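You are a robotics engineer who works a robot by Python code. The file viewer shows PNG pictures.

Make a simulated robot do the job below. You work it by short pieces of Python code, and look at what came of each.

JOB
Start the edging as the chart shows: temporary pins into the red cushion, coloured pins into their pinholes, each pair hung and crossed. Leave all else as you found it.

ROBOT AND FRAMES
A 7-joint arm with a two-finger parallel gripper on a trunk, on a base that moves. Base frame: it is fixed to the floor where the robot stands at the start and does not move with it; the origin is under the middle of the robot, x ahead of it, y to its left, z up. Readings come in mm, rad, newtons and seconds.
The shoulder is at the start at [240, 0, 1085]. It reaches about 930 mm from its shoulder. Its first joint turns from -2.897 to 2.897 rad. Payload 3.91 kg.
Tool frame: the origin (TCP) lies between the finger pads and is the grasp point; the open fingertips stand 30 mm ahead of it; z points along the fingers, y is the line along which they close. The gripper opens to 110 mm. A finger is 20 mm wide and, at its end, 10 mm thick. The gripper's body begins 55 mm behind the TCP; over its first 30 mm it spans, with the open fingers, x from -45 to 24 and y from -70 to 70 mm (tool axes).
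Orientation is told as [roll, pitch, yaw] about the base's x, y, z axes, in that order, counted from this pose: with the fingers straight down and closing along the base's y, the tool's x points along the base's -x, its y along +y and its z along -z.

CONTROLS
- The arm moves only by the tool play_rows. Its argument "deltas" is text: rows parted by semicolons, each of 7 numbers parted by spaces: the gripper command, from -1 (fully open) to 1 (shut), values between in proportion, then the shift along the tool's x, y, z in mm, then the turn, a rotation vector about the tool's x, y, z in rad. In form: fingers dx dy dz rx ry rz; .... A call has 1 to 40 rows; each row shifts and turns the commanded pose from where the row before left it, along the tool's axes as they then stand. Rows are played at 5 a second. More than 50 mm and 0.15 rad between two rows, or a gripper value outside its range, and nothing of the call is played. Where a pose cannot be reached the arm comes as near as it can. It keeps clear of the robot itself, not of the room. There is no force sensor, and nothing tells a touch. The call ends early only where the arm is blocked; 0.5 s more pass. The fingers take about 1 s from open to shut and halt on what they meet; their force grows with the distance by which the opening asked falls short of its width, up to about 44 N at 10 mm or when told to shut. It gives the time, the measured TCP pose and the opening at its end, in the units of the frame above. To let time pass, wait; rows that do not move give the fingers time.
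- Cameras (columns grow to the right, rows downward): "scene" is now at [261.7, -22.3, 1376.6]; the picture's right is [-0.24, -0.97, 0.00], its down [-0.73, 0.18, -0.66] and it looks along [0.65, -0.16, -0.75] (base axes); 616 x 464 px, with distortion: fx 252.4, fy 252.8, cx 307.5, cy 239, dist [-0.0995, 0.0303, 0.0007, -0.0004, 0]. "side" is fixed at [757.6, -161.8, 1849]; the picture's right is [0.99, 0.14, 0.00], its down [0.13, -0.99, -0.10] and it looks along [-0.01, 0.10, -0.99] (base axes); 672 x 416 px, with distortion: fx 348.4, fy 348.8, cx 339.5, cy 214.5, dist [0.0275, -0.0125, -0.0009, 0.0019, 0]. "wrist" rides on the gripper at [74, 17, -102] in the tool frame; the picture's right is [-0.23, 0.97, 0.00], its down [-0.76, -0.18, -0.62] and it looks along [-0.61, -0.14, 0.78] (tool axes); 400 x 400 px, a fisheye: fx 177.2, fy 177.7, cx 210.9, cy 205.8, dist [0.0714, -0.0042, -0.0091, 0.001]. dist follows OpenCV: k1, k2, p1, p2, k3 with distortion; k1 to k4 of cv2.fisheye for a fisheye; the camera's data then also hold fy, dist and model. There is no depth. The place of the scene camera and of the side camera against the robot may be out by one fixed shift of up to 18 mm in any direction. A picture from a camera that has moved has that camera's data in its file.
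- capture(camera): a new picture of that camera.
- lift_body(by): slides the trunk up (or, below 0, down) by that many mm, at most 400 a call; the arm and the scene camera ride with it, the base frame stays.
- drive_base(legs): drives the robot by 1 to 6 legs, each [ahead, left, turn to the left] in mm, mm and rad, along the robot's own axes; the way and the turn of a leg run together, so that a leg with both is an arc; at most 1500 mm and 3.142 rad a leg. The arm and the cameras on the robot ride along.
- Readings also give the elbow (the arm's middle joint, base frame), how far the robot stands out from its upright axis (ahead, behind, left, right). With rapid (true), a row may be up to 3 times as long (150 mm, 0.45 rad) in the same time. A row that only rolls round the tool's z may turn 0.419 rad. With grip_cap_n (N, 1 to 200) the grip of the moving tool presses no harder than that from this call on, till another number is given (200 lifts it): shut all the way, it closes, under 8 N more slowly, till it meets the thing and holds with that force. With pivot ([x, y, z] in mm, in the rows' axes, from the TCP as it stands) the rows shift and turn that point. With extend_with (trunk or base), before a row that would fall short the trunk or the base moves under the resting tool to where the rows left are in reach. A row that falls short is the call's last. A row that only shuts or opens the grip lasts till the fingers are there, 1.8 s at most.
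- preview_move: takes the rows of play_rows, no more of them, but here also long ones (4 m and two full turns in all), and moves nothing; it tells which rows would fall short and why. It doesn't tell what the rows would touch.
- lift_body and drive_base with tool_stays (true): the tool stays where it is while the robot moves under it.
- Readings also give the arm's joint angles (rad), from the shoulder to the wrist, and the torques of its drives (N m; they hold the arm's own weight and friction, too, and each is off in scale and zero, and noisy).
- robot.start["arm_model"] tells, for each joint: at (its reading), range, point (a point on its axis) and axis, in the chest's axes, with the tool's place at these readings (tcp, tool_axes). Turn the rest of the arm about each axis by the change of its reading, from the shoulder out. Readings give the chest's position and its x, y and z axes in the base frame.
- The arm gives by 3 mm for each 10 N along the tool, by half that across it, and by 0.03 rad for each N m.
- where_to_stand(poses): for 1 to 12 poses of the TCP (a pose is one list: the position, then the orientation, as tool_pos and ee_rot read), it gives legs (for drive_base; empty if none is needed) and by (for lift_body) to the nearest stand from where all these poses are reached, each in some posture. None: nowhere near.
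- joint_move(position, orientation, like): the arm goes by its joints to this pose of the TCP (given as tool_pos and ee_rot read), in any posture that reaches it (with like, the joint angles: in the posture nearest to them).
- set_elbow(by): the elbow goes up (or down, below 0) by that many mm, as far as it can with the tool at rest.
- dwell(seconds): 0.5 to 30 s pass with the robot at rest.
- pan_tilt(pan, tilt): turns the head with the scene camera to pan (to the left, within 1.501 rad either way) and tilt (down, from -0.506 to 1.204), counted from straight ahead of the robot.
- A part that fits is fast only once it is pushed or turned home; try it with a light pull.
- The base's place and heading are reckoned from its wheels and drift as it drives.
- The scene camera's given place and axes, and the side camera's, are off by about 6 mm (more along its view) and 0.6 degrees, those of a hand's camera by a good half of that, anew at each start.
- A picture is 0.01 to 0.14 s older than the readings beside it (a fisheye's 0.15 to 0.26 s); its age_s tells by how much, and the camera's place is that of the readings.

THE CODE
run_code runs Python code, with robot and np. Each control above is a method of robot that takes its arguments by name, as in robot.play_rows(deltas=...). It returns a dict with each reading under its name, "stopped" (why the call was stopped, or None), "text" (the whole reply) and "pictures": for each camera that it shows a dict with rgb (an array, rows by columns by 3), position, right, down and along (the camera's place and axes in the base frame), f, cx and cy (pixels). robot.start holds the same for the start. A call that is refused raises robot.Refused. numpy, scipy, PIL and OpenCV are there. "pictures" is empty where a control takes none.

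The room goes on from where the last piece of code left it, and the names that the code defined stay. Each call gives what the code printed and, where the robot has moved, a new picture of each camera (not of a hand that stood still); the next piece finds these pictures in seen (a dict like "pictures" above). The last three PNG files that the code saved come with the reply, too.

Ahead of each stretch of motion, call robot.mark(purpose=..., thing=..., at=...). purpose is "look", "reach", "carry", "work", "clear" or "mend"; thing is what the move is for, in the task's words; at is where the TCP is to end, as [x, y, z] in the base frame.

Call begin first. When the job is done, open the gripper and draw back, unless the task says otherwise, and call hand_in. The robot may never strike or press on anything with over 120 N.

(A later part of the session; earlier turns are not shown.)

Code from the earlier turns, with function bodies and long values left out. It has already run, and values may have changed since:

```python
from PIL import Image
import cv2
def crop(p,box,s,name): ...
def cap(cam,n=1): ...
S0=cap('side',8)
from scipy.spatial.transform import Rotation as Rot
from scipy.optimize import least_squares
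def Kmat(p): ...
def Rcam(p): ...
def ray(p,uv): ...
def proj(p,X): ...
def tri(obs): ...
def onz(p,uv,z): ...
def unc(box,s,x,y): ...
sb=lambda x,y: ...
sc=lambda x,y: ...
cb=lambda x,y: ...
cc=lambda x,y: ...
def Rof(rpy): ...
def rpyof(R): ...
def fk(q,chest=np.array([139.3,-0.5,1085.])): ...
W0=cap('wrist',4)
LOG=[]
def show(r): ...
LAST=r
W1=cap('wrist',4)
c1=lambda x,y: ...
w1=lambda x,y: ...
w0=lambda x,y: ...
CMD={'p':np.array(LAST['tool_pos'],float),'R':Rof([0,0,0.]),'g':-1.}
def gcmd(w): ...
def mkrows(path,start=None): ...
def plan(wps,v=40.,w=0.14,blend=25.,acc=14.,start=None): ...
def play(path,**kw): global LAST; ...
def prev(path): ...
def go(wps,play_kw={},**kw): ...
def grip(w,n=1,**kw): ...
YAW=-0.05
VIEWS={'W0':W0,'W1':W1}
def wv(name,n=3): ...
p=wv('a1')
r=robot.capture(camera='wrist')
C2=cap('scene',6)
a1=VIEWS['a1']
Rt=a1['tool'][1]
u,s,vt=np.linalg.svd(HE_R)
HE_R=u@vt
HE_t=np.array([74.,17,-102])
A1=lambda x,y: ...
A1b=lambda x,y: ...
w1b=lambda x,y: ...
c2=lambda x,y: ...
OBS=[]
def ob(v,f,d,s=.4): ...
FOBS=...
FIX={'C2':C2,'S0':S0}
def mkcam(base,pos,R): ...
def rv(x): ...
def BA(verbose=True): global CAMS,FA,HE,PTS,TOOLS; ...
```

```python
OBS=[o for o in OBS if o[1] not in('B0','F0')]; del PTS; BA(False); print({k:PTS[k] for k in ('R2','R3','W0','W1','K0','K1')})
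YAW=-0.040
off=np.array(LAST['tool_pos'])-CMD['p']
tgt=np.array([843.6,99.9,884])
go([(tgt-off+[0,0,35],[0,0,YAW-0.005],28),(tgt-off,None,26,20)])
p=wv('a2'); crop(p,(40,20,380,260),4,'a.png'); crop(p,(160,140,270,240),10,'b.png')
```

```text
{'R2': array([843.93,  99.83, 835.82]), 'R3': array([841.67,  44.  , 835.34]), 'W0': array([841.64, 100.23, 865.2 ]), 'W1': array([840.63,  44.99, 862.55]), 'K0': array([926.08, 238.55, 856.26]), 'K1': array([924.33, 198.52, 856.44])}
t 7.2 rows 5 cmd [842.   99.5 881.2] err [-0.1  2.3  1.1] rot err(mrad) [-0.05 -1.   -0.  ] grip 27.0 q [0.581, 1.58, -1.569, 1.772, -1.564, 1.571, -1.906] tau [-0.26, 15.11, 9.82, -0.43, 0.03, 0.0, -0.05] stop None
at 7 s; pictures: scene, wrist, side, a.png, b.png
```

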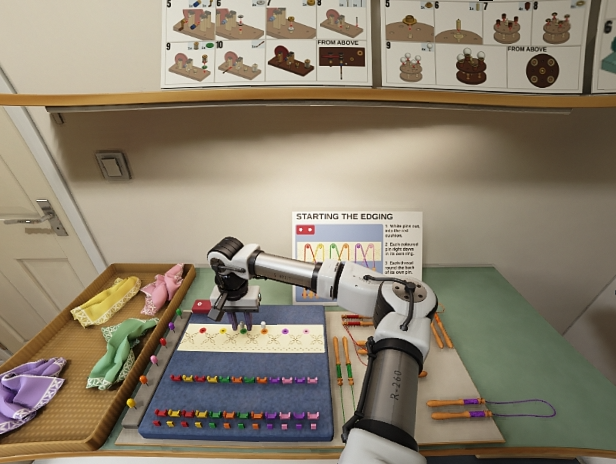

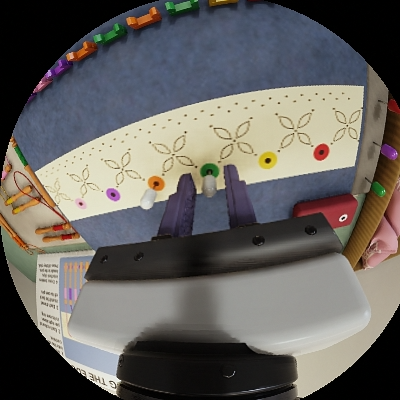

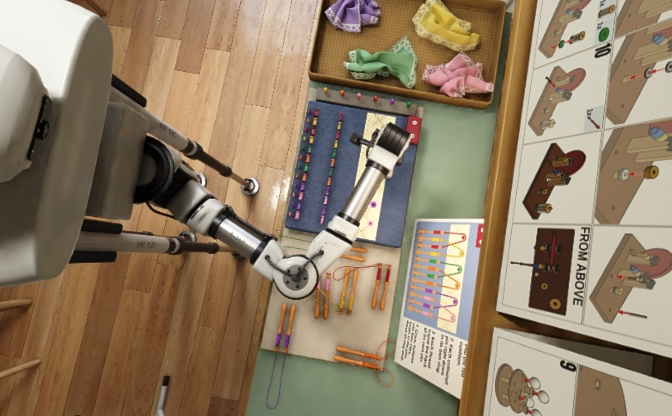

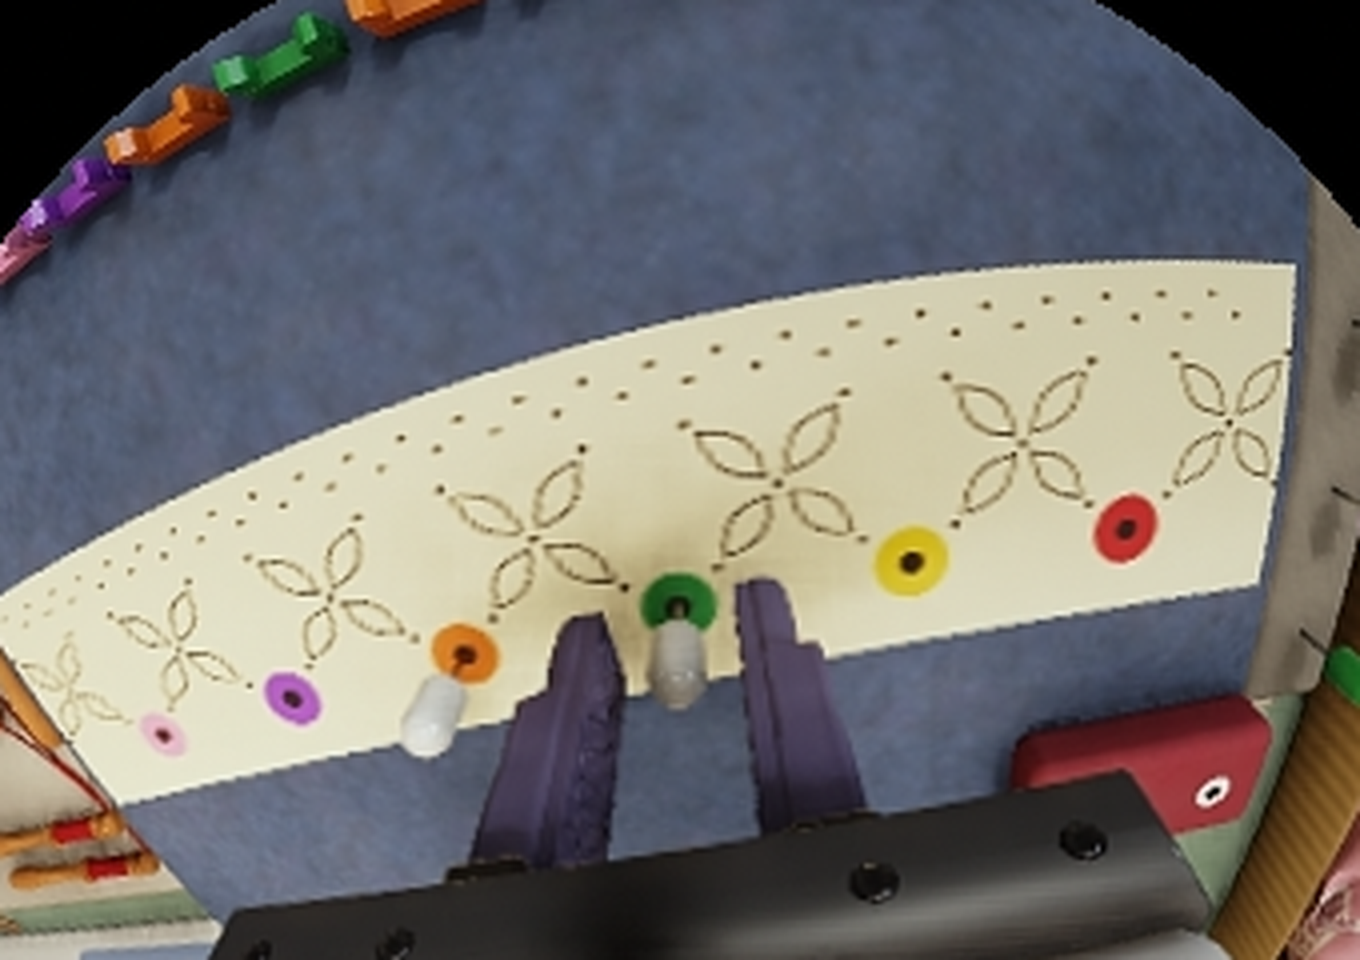

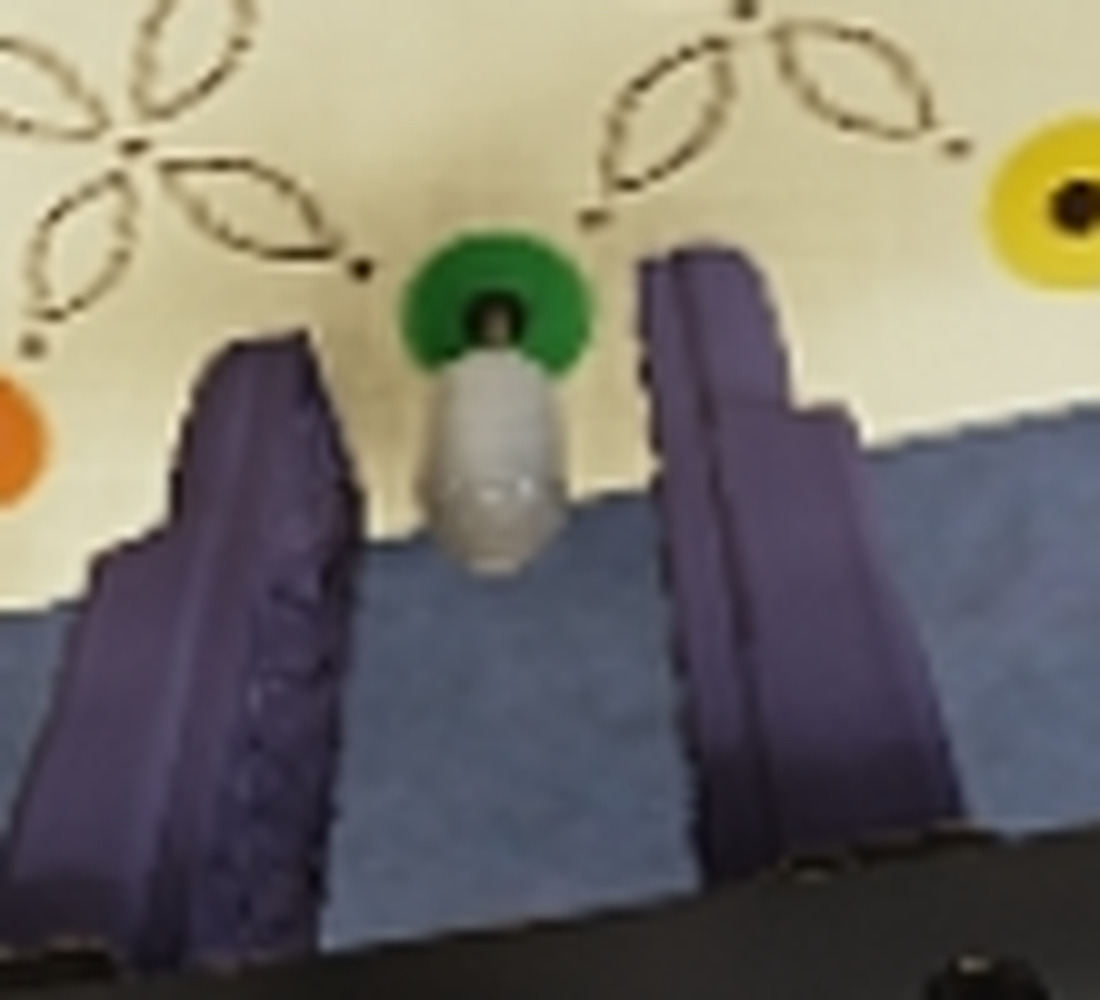

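```python
A2=lambda x,y:unc((40,20),4,x,y); A2b=lambda x,y:unc((160,140),10,x,y)
ob('a2',A2,{'R0':(1126,528),'R1':(911,561),'R2':(678,607),'R3':(465,654),'R4':(292,698),'R5':(163,735),'K0':(1213,792),'PC0':(1295,264),'PC1':(1258,582),'PC3':(119,805),
 'F0':(1229,422),'F1':(1022,443),'F2':(778,483),'F3':(532,538),'F4':(330,598),'F5':(178,650),'W0':(678,663),'W1':(433,716),'B4':(1334,489),'B5':(1301,630)},.3)
ob('a1',A1,{'F0':(1138,326)},.3)
FOBS+=[(27.0,-1,1,A2b(303,333)),(27.0,-1,-1,A2b(362,500)),(27.0,1,1,A2b(640,262))]
BA()
tp,tR=TOOLS['a2'];print('\n',tp,rpyof(tR)*1000,tR.T@(PTS['W0']-tp),tR.T@(PTS['R2']-tp))
print(VIEWS['a2']['position']-VIEWS['a2']['tool'][0],VIEWS['a2']['tool'][1].T@(VIEWS['a2']['position']-VIEWS['a2']['tool'][0]))
```

```text
HE [-0.37  1.64 -0.28 -0.22 -3.15 -3.86  8.92]
finger res [[0.7, 0.0], [-0.0, -0.2], [-0.8, -0.1], [-0.5, -0.1], [-0.3, 1.0], [-0.2, 0.6], [0.6, -0.7], [1.0, -0.5], [0.8, 0.0], [-1.1, 0.1]]
C2 [  9.1    9.34 -10.35  -5.1    9.48   5.02] rms 0.12 max W1 0.3
S0 [  0.29   2.03 -12.66   1.67  -4.01  -0.07] rms 0.14 max PC1 0.46
W0 [ 0.02 -2.28  2.67 -0.5  -0.56 -0.57] rms 0.25 max S3 0.44
W1 [-0.12  0.32 -0.07  0.58 -0.46 -0.06] rms 0.14 max PC0 0.33
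a1 [ 0.13  0.49 -0.12  0.94  0.25  0.29] rms 0.13 max PC3 0.29
a2 [-0.03 -0.72  0.08 -0.1  -0.12  0.15] rms 0.1 max PC3 0.31
B1 [707.2  304.55 817.58]; B2 [755.7  301.79 818.38]; B3 [805.93 299.88 818.17]; B4 [855.78 297.92 818.34]; B5 [906.75 297.27 816.98]; F0 [824.62 240.15 836.  ]; F1 [822.72 184.64 835.89]; F2 [820.73 129.44 835.36]; F3 [818.32  73.59 835.16]; F4 [816.44  17.71 834.62]; F5 [814.24 -38.19 834.39]; H0 [655.67 306.49 845.38]; H1 [705.77 304.61 845.14]; H2 [755.28 302.19 845.39]; H3 [805.4  300.81 844.52]; H4 [854.82 297.72 846.22]; H5 [904.79 296.08 845.83]; K0 [925.72 238.87 856.88]; K1 [924.31 199.2  856.38]; PC0 [787.82 260.88 834.45]; PC1 [872.36 257.79 834.13]; PC2 [ 773.74 -110.95  833.17]; PC3 [ 858.51 -113.63  833.58]; R0 [848.88 212.33 834.4 ]; R1 [846.43 156.31 834.71]; R2 [844.07 100.53 835.66]; R3 [842.19  44.78 834.44]; R4 [839.96 -11.14 834.44]; R5 [837.95 -66.83 834.29]; S0 [617.65 235.85 844.28]; S1 [616.96 208.78 843.57]; S11 [606.09 -71.   841.54]; S3 [614.68 153.13 843.36]; S5 [612.47  96.77 842.77]; S7 [610.2   41.06 842.6 ]; S9 [607.98 -15.22 842.29]; W0 [842.4  101.1  863.35]; W1 [840.43  45.87 863.34]; 
 [841.87 101.08 882.38] [ -0.09  -1.13 -44.85] [-0.51  0.05 19.03] [-2.18 -0.44 46.72]
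[-72.8  18.2 101.7] [  73.44   14.91 -101.77]
at 7 s; pictures: none, as the robot has not moved
```

```python
g0=CMD['p'].copy()
grip(0,1,grip_cap_n=25)
p=wv('a3'); crop(p,(160,140,270,240),10,'a.png')
d=PTS['K0']-PTS['R2']
robot.mark(purpose='carry',thing='white temporary pin to the red cushion',at=list(g0+d))
go([(g0+[0,0,62],None,None,22),(g0+d+[0,0,42],None,None)],blend=22)
p=wv('a4'); crop(p,(160,120,270,240),9,'b.png')
C=cap('scene',4);crop(C,(170,250,280,345),10,'c.png')
```

```text
t 8.3 rows 1 cmd [842.   99.5 881.2] err [-0.1  2.3  0.9] rot err(mrad) [-0.05 -1.   -0.  ] grip 10.8 q [0.581, 1.58, -1.569, 1.773, -1.564, 1.571, -1.906] tau [-0.29, 15.04, 9.77, -0.61, -0.01, -0.04, -0.04] stop None
t 10.7 rows 10 cmd [923.65 237.84 944.42] err [-1.75  1.56  0.88] rot err(mrad) [-0.96  1.04 -0.  ] grip 10.8 q [0.106, 1.67, -1.534, 1.157, -1.496, 1.646, -2.044] tau [0.54, 19.71, 8.54, -0.5, -0.11, -0.1, 0.04] stop None
at 11 s; pictures: scene, wrist, side, a.png, b.png, c.png
```

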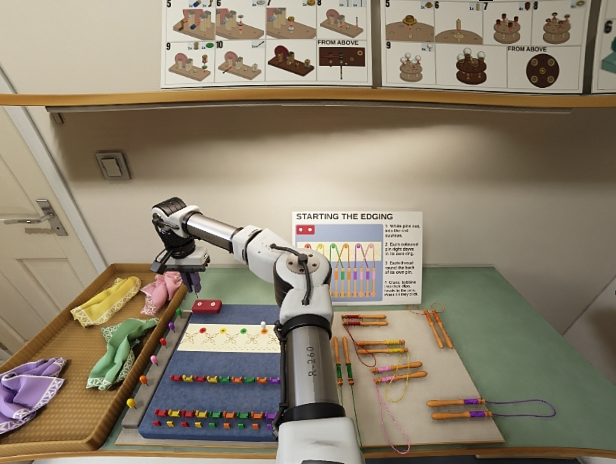

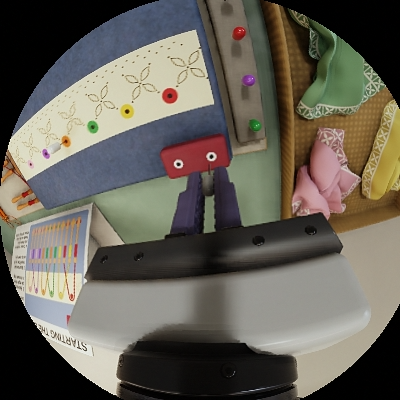

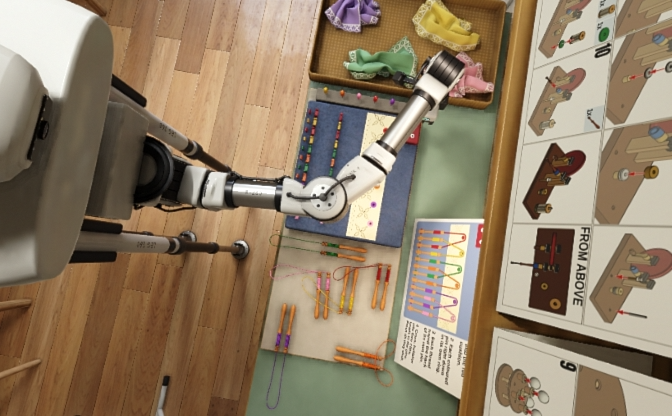

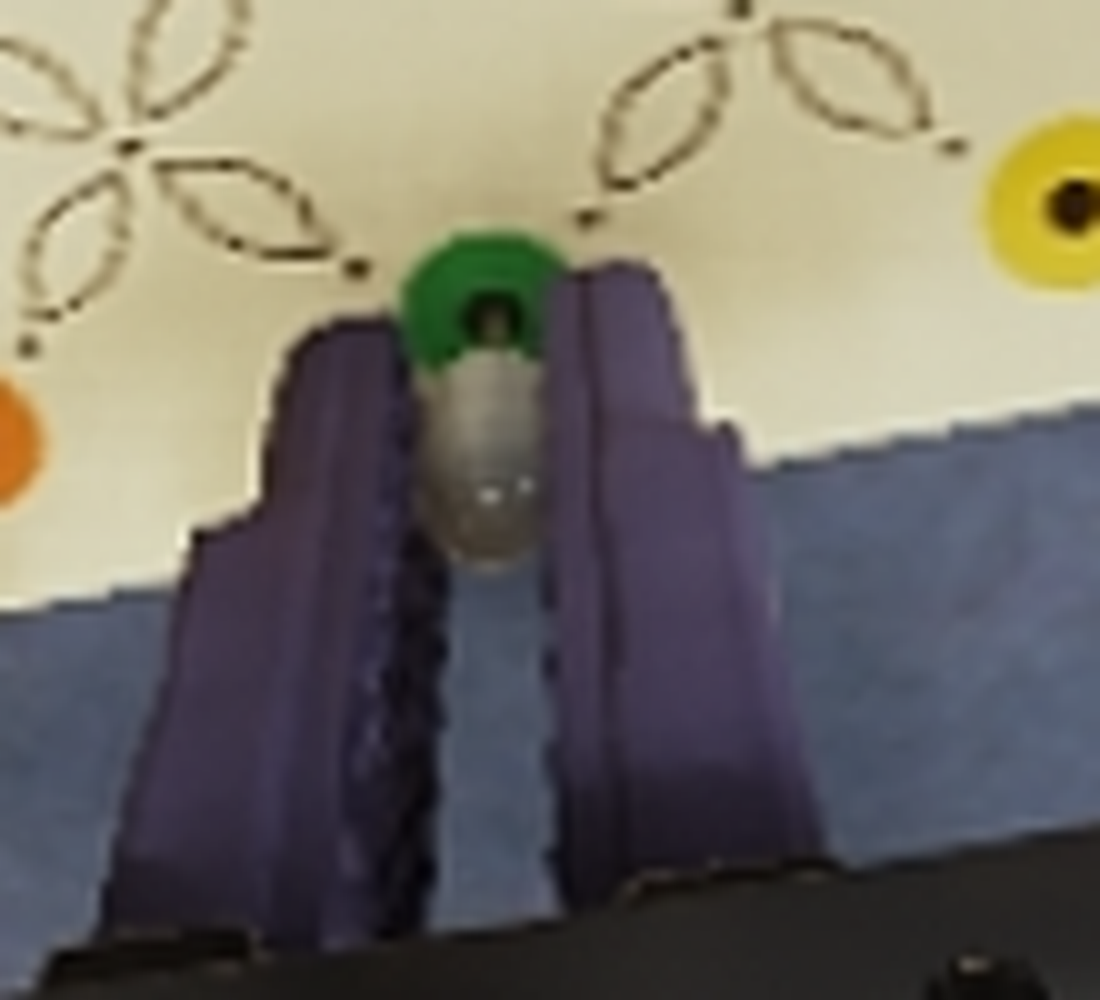

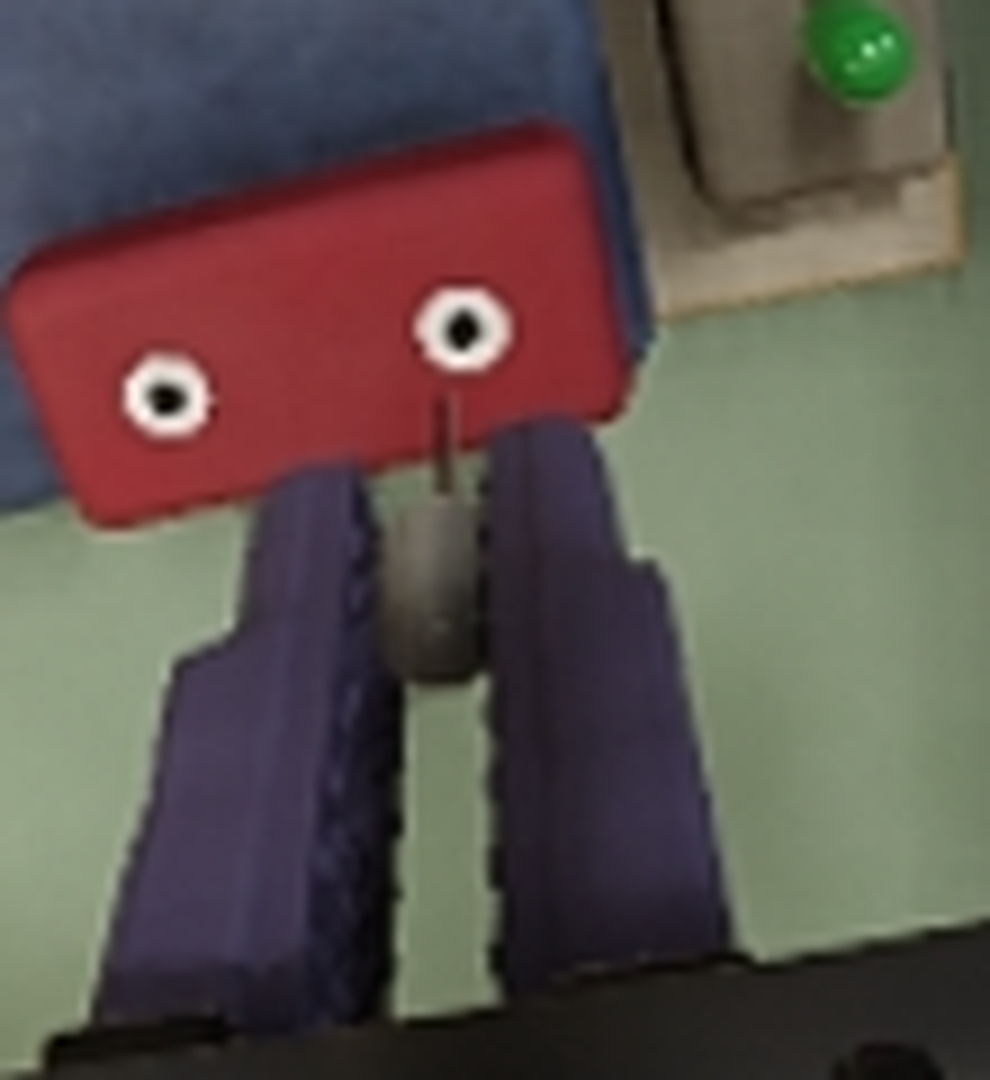

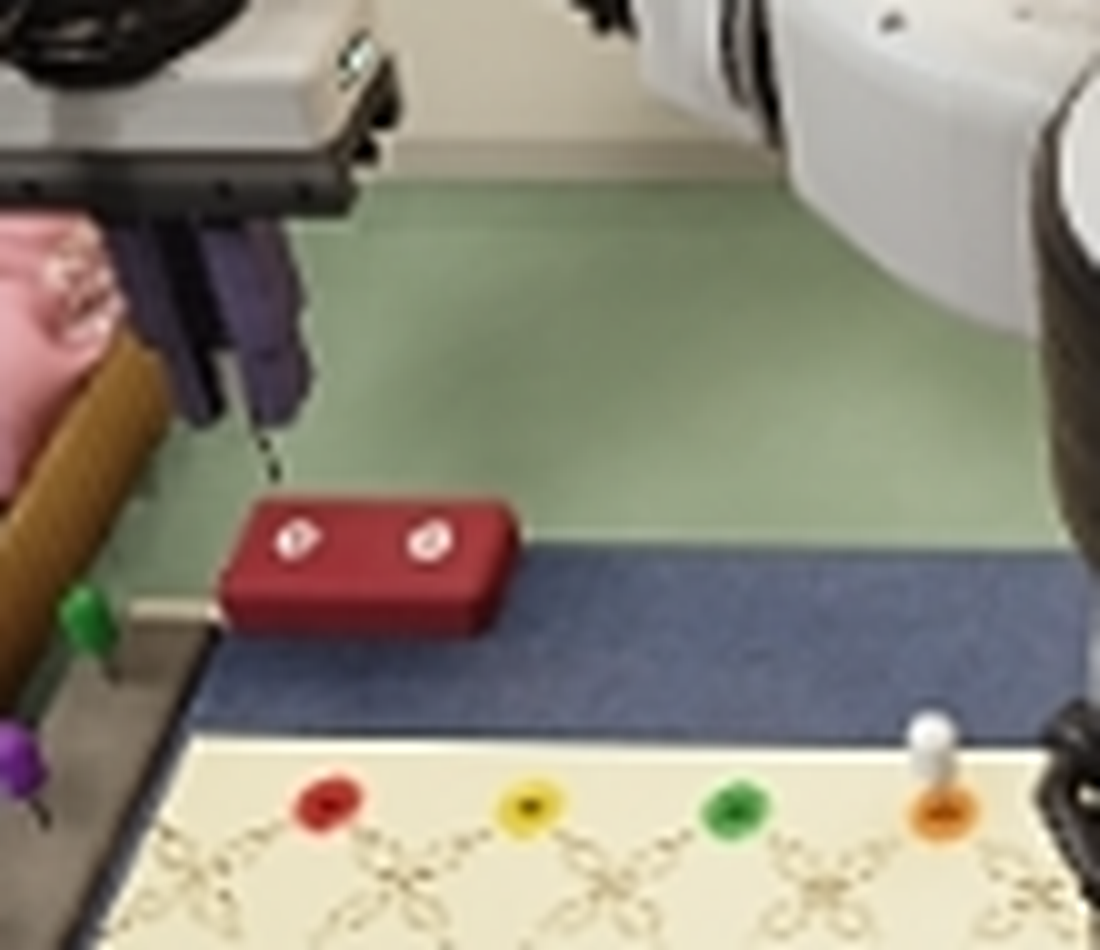

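```python
def wcam(p,tool=None):
    tp,tR=tool or p['tool']; return mkcam(p,tp+tR@HE[0],tR@HE[1])
def ortho(cam,c,hx,hy,res,yaw=None,ax=None):
    """picture rows run along -x (far at top), columns along -y (robot's right at right)"""
    yaw=YAW if yaw is None else yaw
    ex=np.array([np.cos(yaw),np.sin(yaw),0]);ey=np.array([-np.sin(yaw),np.cos(yaw),0])
    a=np.arange(hx,-hx-1e-6,-res);b=np.arange(hy,-hy-1e-6,-res)
    X=np.array(c,float)+a[:,None,None]*ex+b[None,:,None]*ey
    uv=proj(cam,X.reshape(-1,3)).reshape(len(a),len(b),2).astype(np.float32)
    return cv2.remap(cam['rgb'],uv[...,0],uv[...,1],cv2.INTER_CUBIC),X
def symc(cam,X,half,sr=5.,res=.25):
    X=np.array(X,float);sc=0
    for it in range(3):
        im,G=ortho(cam,X,half+sr,half+sr,res);im=im.astype(np.float32)
        n=int(round(sr/res));T=im[n:-n,n:-n][::-1,::-1].copy()
        m=cv2.matchTemplate(im,T,cv2.TM_CCOEFF_NORMED);i,j=np.unravel_index(m.argmax(),m.shape);sc=m[i,j]
        di=dj=0
        if 0<i<m.shape[0]-1: di=.5*(m[i-1,j]-m[i+1,j])/(m[i-1,j]-2*m[i,j]+m[i+1,j]-1e-9)
        if 0<j<m.shape[1]-1: dj=.5*(m[i,j-1]-m[i,j+1])/(m[i,j-1]-2*m[i,j]+m[i,j+1]-1e-9)
        X=X+(G[1,0]-G[0,0])*(i+di-n)/2+(G[0,1]-G[0,0])*(j+dj-n)/2
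    return X,sc
def detect(cam,skip=()):
    out={}
    for k,X in PTS.items():
        if k[0] not in 'RFK' or k in skip: continue
        uv=proj(cam,X)
        if cam['model']=='fisheye' and (np.hypot(*(uv-[210,205]))>190 or uv[1]>250-(uv[0]-90)*.16-6): continue
        Y,sc=symc(cam,X,{'R':9.5,'F':14,'K':7.5}[k[0]])
        if sc>{'R':.93,'F':.55,'K':.9}[k[0]] and np.linalg.norm(Y-X)<5: out[k]=(proj(cam,Y),sc,Y-X)
    return out
for v in ('a1','a2','a4'):
    cam=wcam(VIEWS[v]);D=detect(cam,skip=('R2','R3') if v!='a4' else ('R3',))
    print(v,{k:(round(float(d[1]),2),d[2][:2].round(1).tolist()) for k,d in D.items()})
    OBS=[o for o in OBS if not(o[0]==v and o[1] in D)]+[(v,k,d[0],.15) for k,d in D.items()]
D=detect(CAMS['C2'],skip=('R2','R3'));print({k:(round(float(d[1]),2),d[2][:2].round(1).tolist()) for k,d in D.items()})
OBS=[o for o in OBS if not(o[0]=='C2' and o[1] in D)]+[('C2',k,d[0],.2) for k,d in D.items()]
ob('a4',lambda x,y:unc((160,120),9,x,y),{'H5':(860,47)},.3)
BA()
SC=CAMS['C2']
def scam(p): return mkcam(p,SC['position'],Rcam(SC))
tip=tri([(CAMS['a4'],unc((160,120),9,446,392)),(SC,unc((170,250),10,278,480))]);print('\n',tip)
tp,tR=TOOLS['a4'];print(tR.T@(tip[0]-tp),tR.T@(PTS['K0']-tp),tp-CMD['p'])
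CT=mkcam(W0,HE[0],HE[1])
for x in (-3,-2,-1,0,1):
    o,dd=ray(CT,unc((160,120),9,446,392));print(o+dd*(x-o[0])/dd[0])
```

```text
a1 {'F0': (0.82, [0.1, -0.2]), 'F1': (0.77, [-0.2, -0.3]), 'F2': (0.86, [-0.3, -0.7]), 'F3': (0.79, [0.0, -0.5]), 'F4': (0.74, [-0.2, -0.5]), 'F5': (0.9, [-0.2, -0.5]), 'K0': (0.95, [0.1, -0.4]), 'K1': (0.96, [0.2, -0.4]), 'R0': (0.99, [-0.0, -0.5]), 'R1': (0.99, [0.1, -0.5]), 'R4': (0.98, [0.0, -0.8]), 'R5': (0.97, [-0.1, -1.0])}
a2 {'F0': (0.89, [0.2, 0.6]), 'F1': (0.91, [-0.0, 0.7]), 'F2': (0.8, [-0.1, 0.6]), 'F3': (0.62, [0.1, 0.9]), 'F4': (0.89, [-0.1, 1.0]), 'F5': (0.74, [-0.1, 1.1]), 'R0': (0.99, [0.3, 0.6]), 'R1': (0.95, [0.2, 0.6]), 'R4': (0.98, [0.1, 0.8]), 'R5': (0.98, [0.0, 0.9])}
a4 {'F0': (0.84, [1.3, 1.8]), 'F1': (0.92, [1.0, 1.7]), 'F2': (0.88, [0.8, 1.1]), 'F3': (0.92, [0.9, 1.2]), 'F4': (0.78, [0.6, 0.7]), 'F5': (0.92, [0.6, 0.6]), 'K0': (0.99, [0.8, 1.0]), 'K1': (0.96, [0.8, 0.5]), 'R0': (0.99, [0.7, 0.5]), 'R1': (0.99, [1.0, 0.8]), 'R2': (0.99, [1.1, 1.6]), 'R5': (0.97, [0.7, 0.4])}
{'F2': (0.67, [-0.5, 0.0]), 'F3': (0.79, [-0.4, 0.3]), 'F4': (0.83, [-0.6, 0.3]), 'F5': (0.81, [-0.3, 0.5]), 'K0': (0.94, [-0.5, 0.1]), 'K1': (0.97, [-0.4, 0.2]), 'R0': (0.98, [-0.1, 0.2]), 'R1': (0.96, [-0.0, 0.4]), 'R4': (0.96, [0.2, 0.2]), 'R5': (0.97, [0.4, 0.0])}
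HE [-0.37  1.67 -0.26 -0.06 -3.25 -3.83  8.92]
finger res [[0.6, 0.0], [-0.0, -0.2], [-0.8, -0.1], [-0.5, -0.1], [-0.3, 1.0], [-0.2, 0.6], [0.6, -0.7], [1.0, -0.5], [0.8, 0.0], [-1.1, 0.1]]
C2 [ 8.61  8.24 -9.9  -4.17  9.19  5.37] rms 0.12 max F1 0.42
S0 [ -1.17   1.02 -11.15   2.06  -5.84   0.15] rms 0.15 max PC1 0.46
W0 [-0.16 -2.08  2.64 -0.43 -0.54 -0.59] rms 0.26 max S3 0.46
W1 [-0.25  0.43  0.03  0.95 -0.48 -0.07] rms 0.14 max PC0 0.34
a1 [ 0.4   0.64 -0.07  0.45  0.43  0.13] rms 0.11 max W1 0.3
a2 [ 0.1  -0.55  0.05 -0.34 -0.5   0.38] rms 0.09 max PC3 0.32
a4 [-0.25 -0.38 -0.12  0.23  0.17 -0.03] rms 0.03 max R2 0.06
B1 [707.3  304.74 817.38]; B2 [755.98 302.04 818.07]; B3 [806.26 300.1  817.89]; B4 [855.95 298.   818.29]; B5 [906.94 297.36 816.95]; F0 [825.51 241.43 834.33]; F1 [823.33 185.44 834.34]; F2 [821.1  129.53 834.24]; F3 [818.88  73.6  834.14]; F4 [816.71  17.64 834.05]; F5 [814.45 -38.2  833.98]; H0 [655.72 306.68 845.14]; H1 [705.9  304.81 844.92]; H2 [755.56 302.44 845.13]; H3 [805.74 301.05 844.28]; H4 [855.25 298.03 845.91]; H5 [905.74 296.93 844.84]; K0 [926.47 239.41 856.38]; K1 [924.76 199.39 856.47]; PC0 [788.02 261.03 834.31]; PC1 [872.68 258.06 833.88]; PC2 [ 774.02 -111.49  832.75]; PC3 [ 858.98 -114.16  833.18]; R0 [849.29 212.49 834.3 ]; R1 [847.1  156.54 834.08]; R2 [844.94 100.54 834.02]; R3 [842.68  44.61 833.82]; R4 [840.49 -11.38 834.  ]; R5 [838.39 -67.27 833.9 ]; S0 [617.69 235.95 843.88]; S1 [617.   208.82 843.17]; S11 [606.16 -71.53 840.97]; S3 [614.73 153.06 842.9 ]; S5 [612.53  96.58 842.25]; S7 [610.27  40.75 842.05]; S9 [608.04 -15.64 841.73]; W0 [843.01 101.12 862.55]; W1 [840.92  45.69 862.77]; 
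 (array([923.51, 238.05, 881.77]), [0.6, 0.6])
[-1.98 -0.83 63.4 ] [-4.9   0.68 88.79] [-2.    1.18  0.76]
[-3.   -0.87 66.88]
[-2.   -0.62 64.67]
[-1.   -0.36 62.47]
[ 0.   -0.11 60.26]
[ 1.    0.15 58.05]
at 11 s; pictures: none, as the robot has not moved
```

```python
YAW=-0.0391; ZP=834.05
def locate(name,skip=(),quiet=False):
    p=VIEWS[name];tp0,tR0=p['tool'];x=np.zeros(6)
    for it in range(2):
        tool=(tp0+x[:3],rv(x[3:]/1000)@tR0);D=detect(wcam(p,tool),skip)
        if not D: print('no features');break
        X=np.array([PTS[k] for k in D]);uv=np.array([D[k][0] for k in D])
        f=lambda x:np.r_[((proj(wcam(p,(tp0+x[:3],rv(x[3:]/1000)@tR0)),X)-uv)/.12).ravel(),x[:3]/.8,x[3:]/2]
        s=least_squares(f,x,loss='soft_l1');x=s.x
    tool=(tp0+x[:3],rv(x[3:]/1000)@tR0);p['fit']=tool;p['cam']=wcam(p,tool)
    if not quiet: print(name,'feat',list(D),'corr',x,'rms',(np.sqrt((s.fun[:-6]**2).mean())*.12).round(2) if D else None,'tcp',tool[0],'rpy',rpyof(tool[1])*1000,'act-cmd',tool[0]-p['cmd'][0])
    return p['cam'],tool
def draw(p,cam,box,s,pts,name,col=(0,255,255)):
    im=Image.fromarray(p['rgb']).crop(box);im=np.array(im.resize((int(im.width*s),int(im.height*s)),Image.LANCZOS))
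    for X in pts:
        u,v=proj(cam,X);c=(int(round((u-box[0]+.5)*s-.5)),int(round((v-box[1]+.5)*s-.5)))
        cv2.circle(im,c,2,col,-1)
    if name: Image.fromarray(im).save(name)
    return im
TIP=np.array([-2.7,-0.75,66.])
tp,tR=TOOLS['a4'];d=PTS['K0']+[0,0,4]-(tp+tR@TIP);print(d)
go([(CMD['p']+d,None,None,15)])
p=wv('a5');cam,(tp,tR)=locate('a5',skip=('K0',));print('tip-hole',tp+tR@TIP-PTS['K0'])
crop(p,(190,145,230,200),20,'a.png')
C=cap('scene',4);draw(C,SC,(180,280,230,320),20,[tp+tR@TIP,PTS['K0']],'c.png');
```

```text
[  2.23   1.31 -18.8 ]
t 11.7 rows 3 cmd [925.88 239.15 925.62] err [-1.88  0.25 -0.72] rot err(mrad) [-0.96  1.04 -0.  ] grip 10.8 q [0.105, 1.644, -1.552, 1.155, -1.513, 1.618, -2.046] tau [0.57, 19.26, 8.58, -0.44, -0.09, -0.08, 0.03] stop None
a5 feat ['F0', 'F1', 'F2', 'F3', 'F4', 'K1', 'R0', 'R1', 'R2', 'R3'] corr [ 1.09  1.52  1.21  0.95 -0.16  0.13] rms 0.06 tcp [925.09 240.92 926.11] rpy [ -0.04   0.88 -44.87] act-cmd [-0.79  1.76  0.49]
tip-hole [1.23 0.64 3.73]
at 12 s; pictures: scene, wrist, side, a.png, c.png
```

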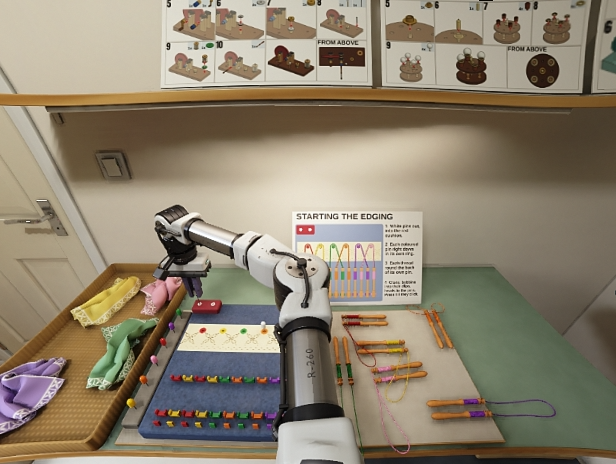

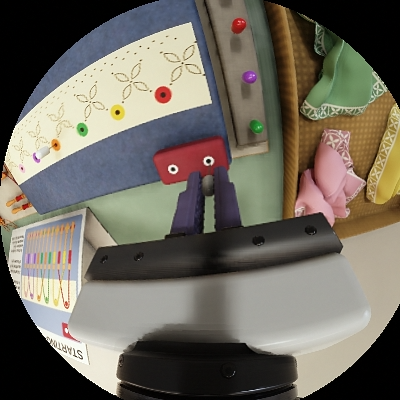

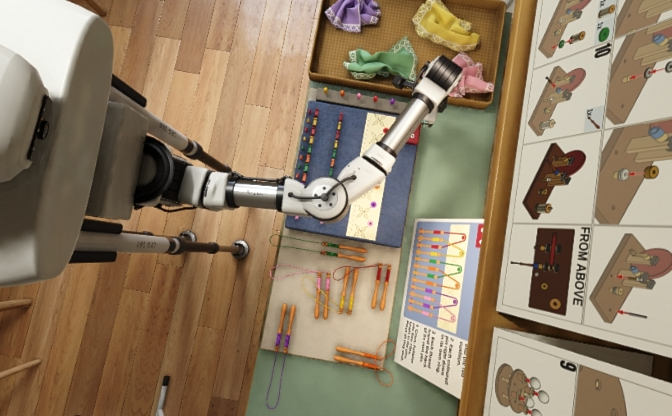

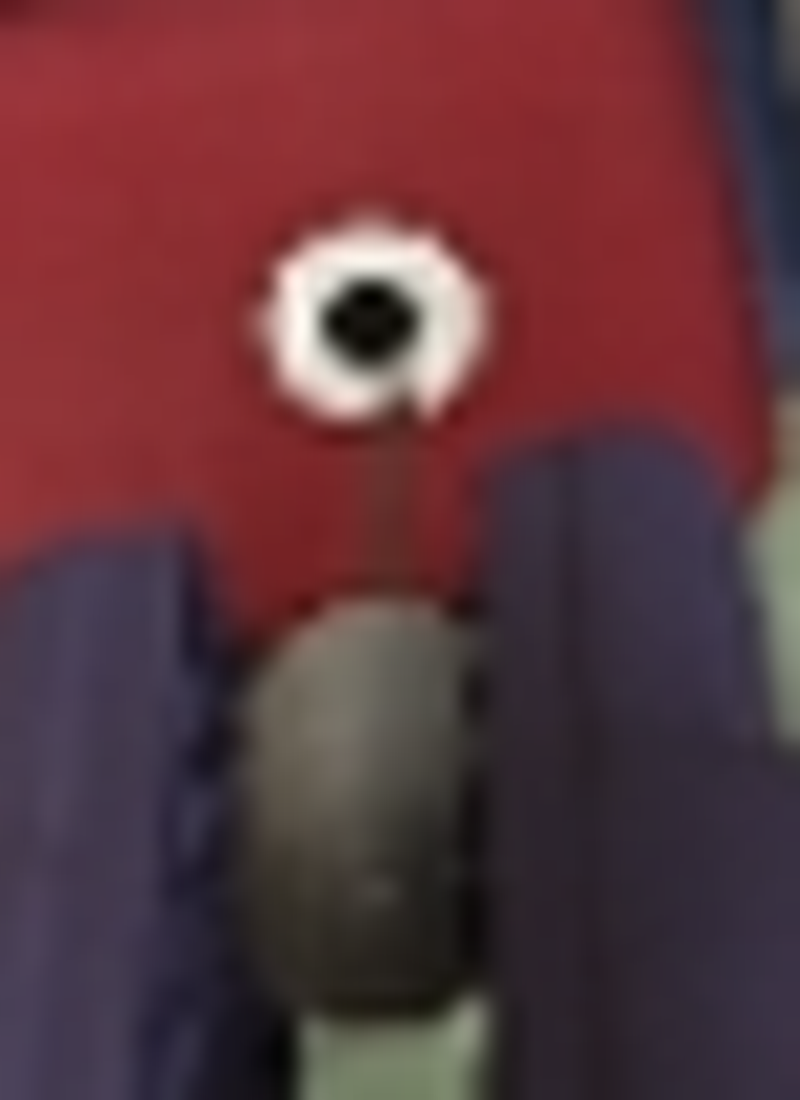

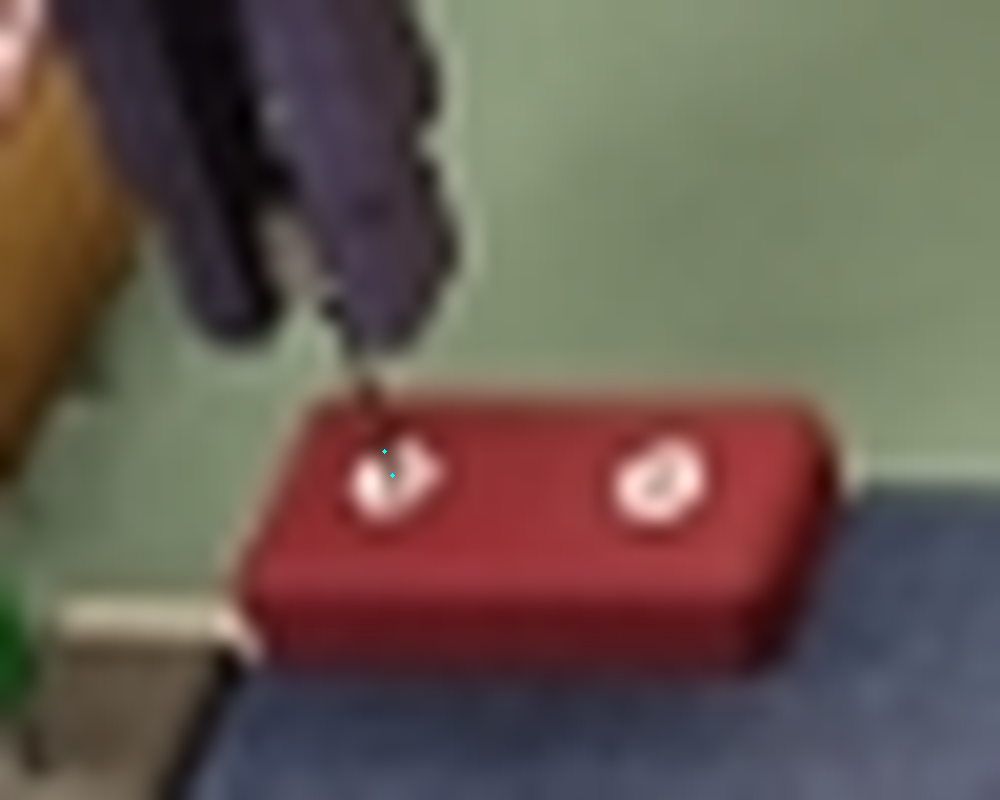

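```python
c0=CMD['p'].copy()
play([(c0+[-1.1,-.7,-1],CMD['R'],1),(c0+[-1.1,-.7,-5],CMD['R'],1),(c0+[-1.1,-.7,-10],CMD['R'],1)])
p=wv('a6');cam,(tp,tR)=locate('a6',skip=('K0',));print('tip-hole',tp+tR@TIP-PTS['K0'])
def pair(names,box,s,out):
    ims=[np.array(Image.fromarray(VIEWS[n]['rgb']).crop(box).resize((int((box[2]-box[0])*s),int((box[3]-box[1])*s)),Image.LANCZOS)) for n in names]
    Image.fromarray(np.hstack(ims)).save(out)
pair(['a5','a6'],(190,145,230,200),16,'a.png')
```

```text
t 12.6 rows 3 cmd [924.78 238.45 915.62] err [-0.68  1.25  1.68] rot err(mrad) [-0.96  1.04 -0.  ] grip 10.8 q [0.108, 1.634, -1.559, 1.164, -1.518, 1.607, -2.04] tau [-1.06, 18.61, 8.53, -0.82, -0.18, -0.46, -0.06] stop None
a6 feat ['F0', 'F1', 'F2', 'F3', 'F4', 'K1', 'R0', 'R1', 'R2', 'R3'] corr [-0.25  0.67  1.54  1.58  0.21 -0.56] rms 0.05 tcp [923.85 240.37 918.84] rpy [  0.57   1.28 -45.56] act-cmd [-0.93  1.91  3.22]
tip-hole [-0.03  0.13 -3.54]
at 13 s; pictures: scene, wrist, side, a.png
```

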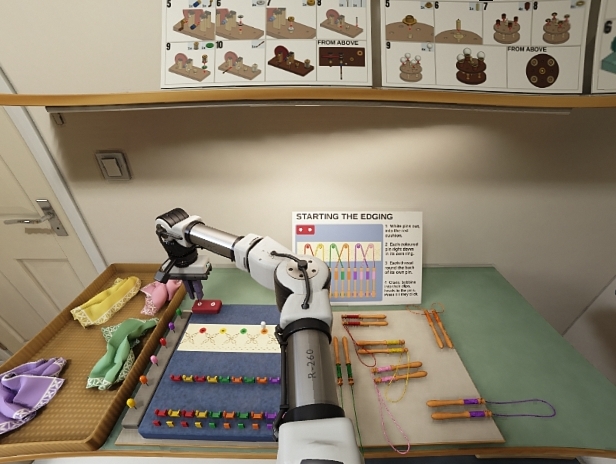

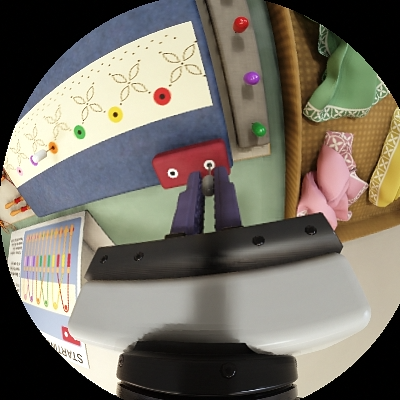

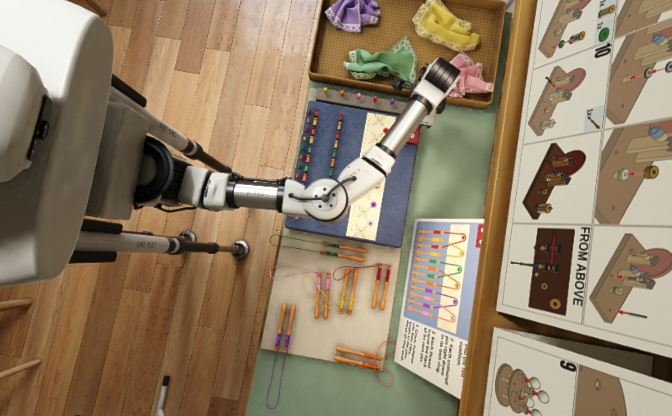

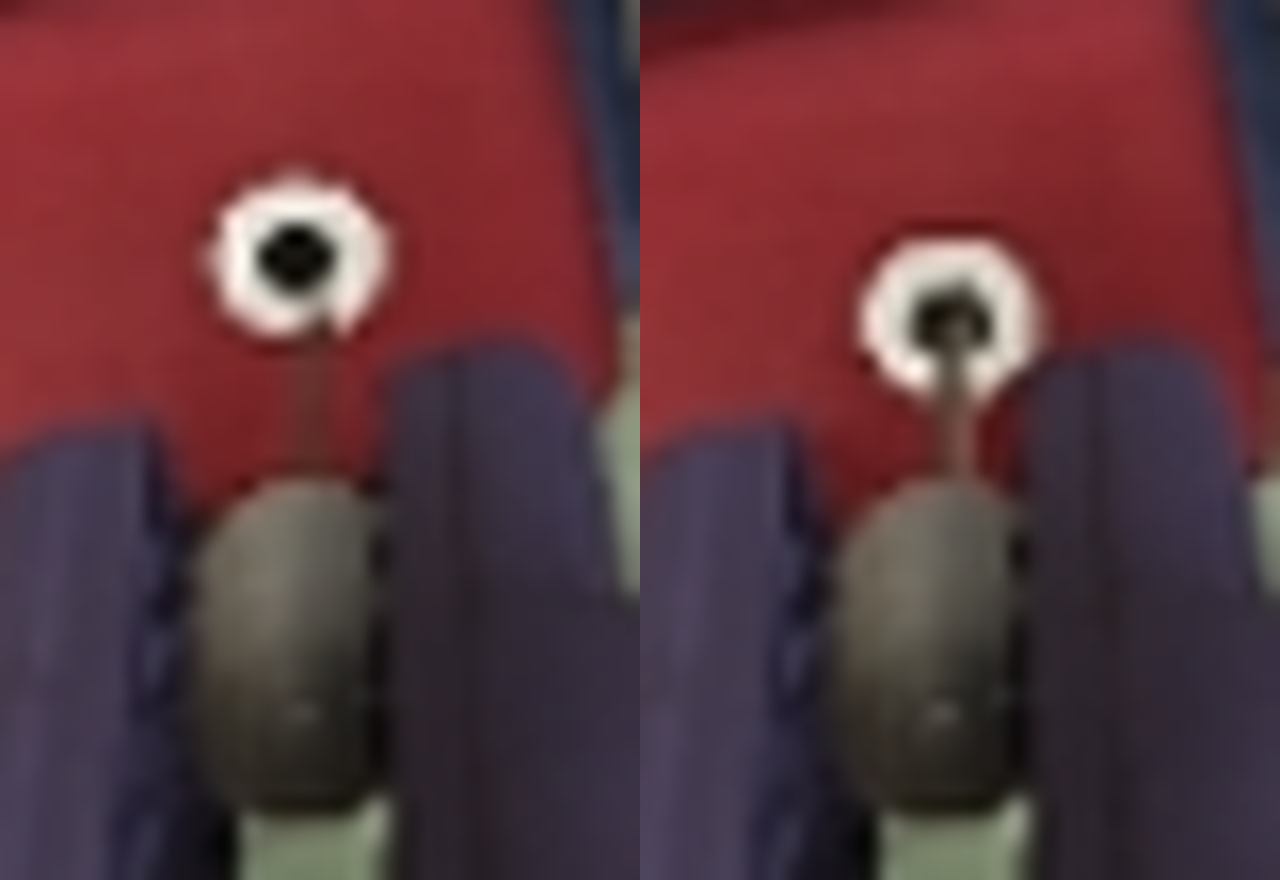

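```python
c0=CMD['p'].copy()
play([(c0+[0,0,-z],CMD['R'],1) for z in (3,7,11,13.5,13.5)])
p=wv('a7');cam,(tp,tR)=locate('a7',skip=('K0',));print('tip-hole',tp+tR@TIP-PTS['K0'])
pair(['a6','a7'],(190,145,230,200),16,'a.png')
print([l[1]['chest position'] for l in LOG])
```

```text
t 13.7 rows 5 cmd [924.78 238.45 902.12] err [-1.18  2.25  2.28] rot err(mrad) [-3.13 -2.87  0.99] grip 10.8 q [0.108, 1.616, -1.571, 1.166, -1.531, 1.59, -2.039] tau [-1.77, 17.03, 7.69, -0.37, 0.22, -0.53, -0.05] stop None
a7 feat ['F0', 'F1', 'F2', 'F3', 'K1', 'R0', 'R1', 'R2', 'R3'] corr [-0.14 -0.34 -0.05  1.87  0.29 -2.29] rms 0.06 tcp [923.46 240.36 904.35] rpy [ -1.15  -2.63 -46.3 ] act-cmd [-1.32  1.9   2.23]
tip-hole [ -0.17  -0.01 -18.01]
[[254.2, -51.4, 1083.3], [254.1, -51.4, 1083.3], [254.2, -51.4, 1083.3], [254.2, -51.4, 1083.3], [254.1, -51.4, 1083.3], [254.0, -51.5, 1083.4], [253.8, -51.7, 1083.4]]
at 14 s; pictures: scene, wrist, side, a.png
```

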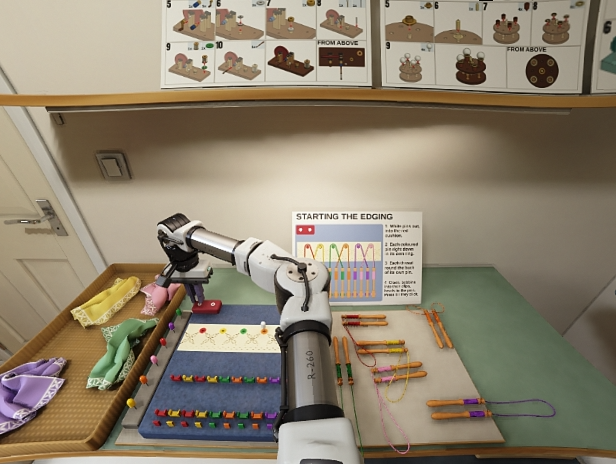

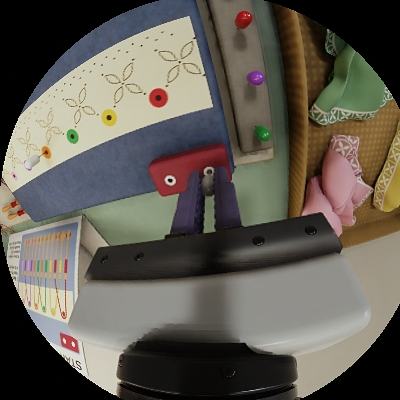

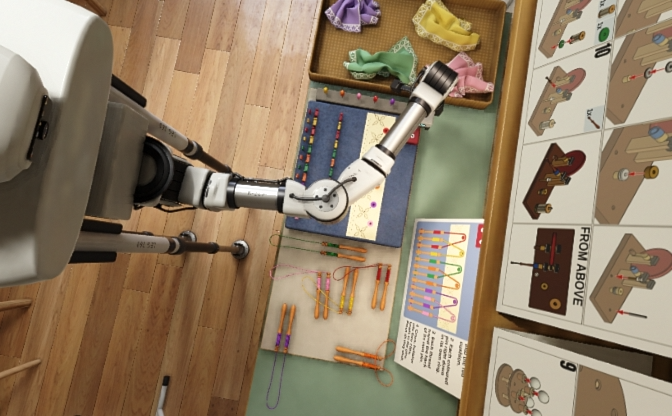

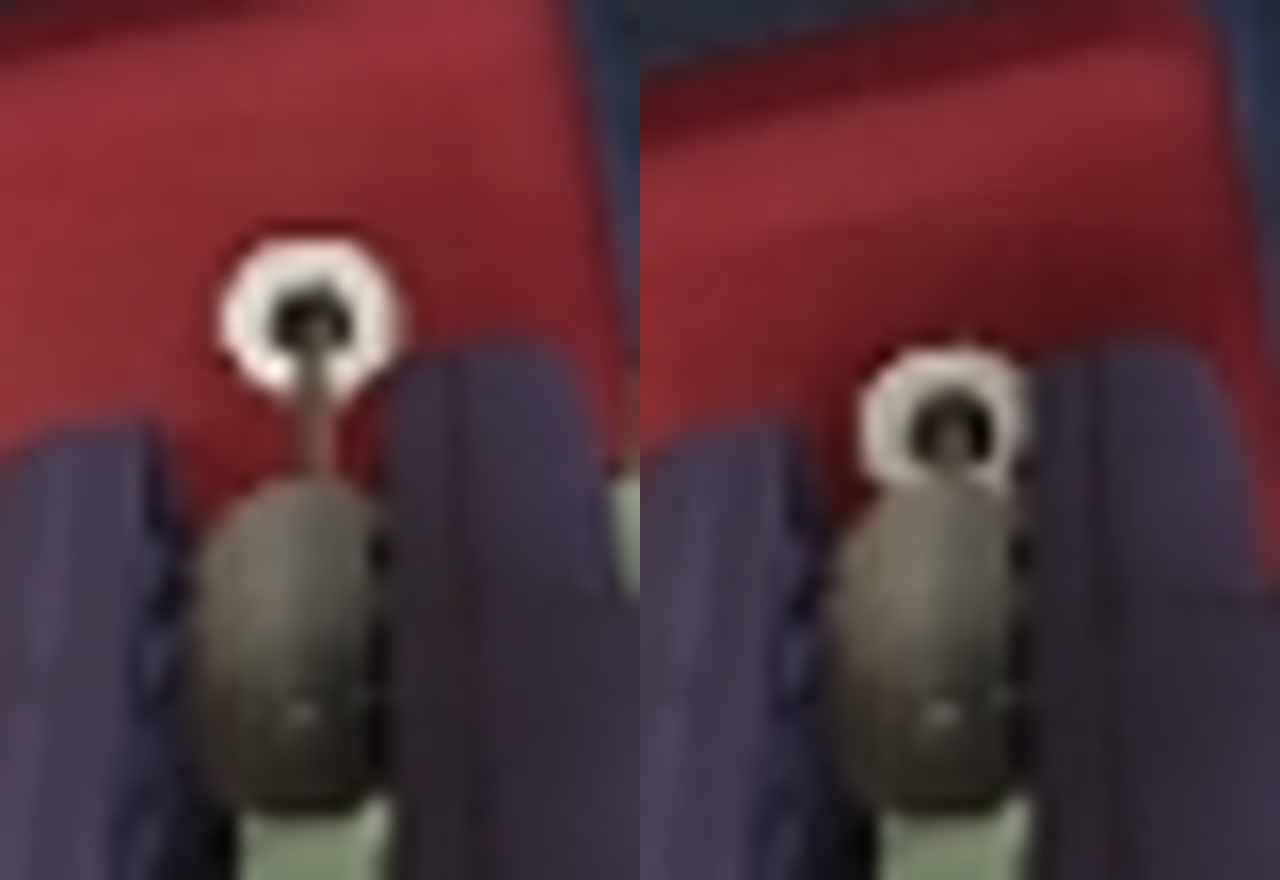

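```python
robot.mark(purpose='work',thing='press the white pin home in the red cushion',at=list(CMD['p']+[0,0,-3]))
c0=CMD['p'].copy()
play([(c0+[0,0.3,-z],CMD['R'],1) for z in (2,3.5,3.5)])
p=wv('a8');cam,(tp,tR)=locate('a8',skip=('K0',));print('tip-hole',tp+tR@TIP-PTS['K0'])
pair(['a7','a8'],(190,145,230,200),16,'a.png')
```

```text
t 14.4 rows 3 cmd [924.78 238.75 898.62] err [-1.18  1.95  5.48] rot err(mrad) [-3.13 -2.87  0.99] grip 10.8 q [0.106, 1.616, -1.573, 1.164, -1.532, 1.59, -2.039] tau [-1.72, 14.51, 5.81, -0.19, 0.19, -0.67, -0.02] stop None
a8 feat ['F0', 'F1', 'F2', 'F3', 'K1', 'R0', 'R1', 'R2', 'R3'] corr [-0.1  -0.27 -0.27  1.37  0.46 -1.65] rms 0.05 tcp [923.5  240.43 903.83] rpy [ -1.65  -2.48 -45.66] act-cmd [-1.29  1.67  5.2 ]
tip-hole [ -0.15   0.03 -18.54]
at 14 s; pictures: scene, wrist, side, a.png
```

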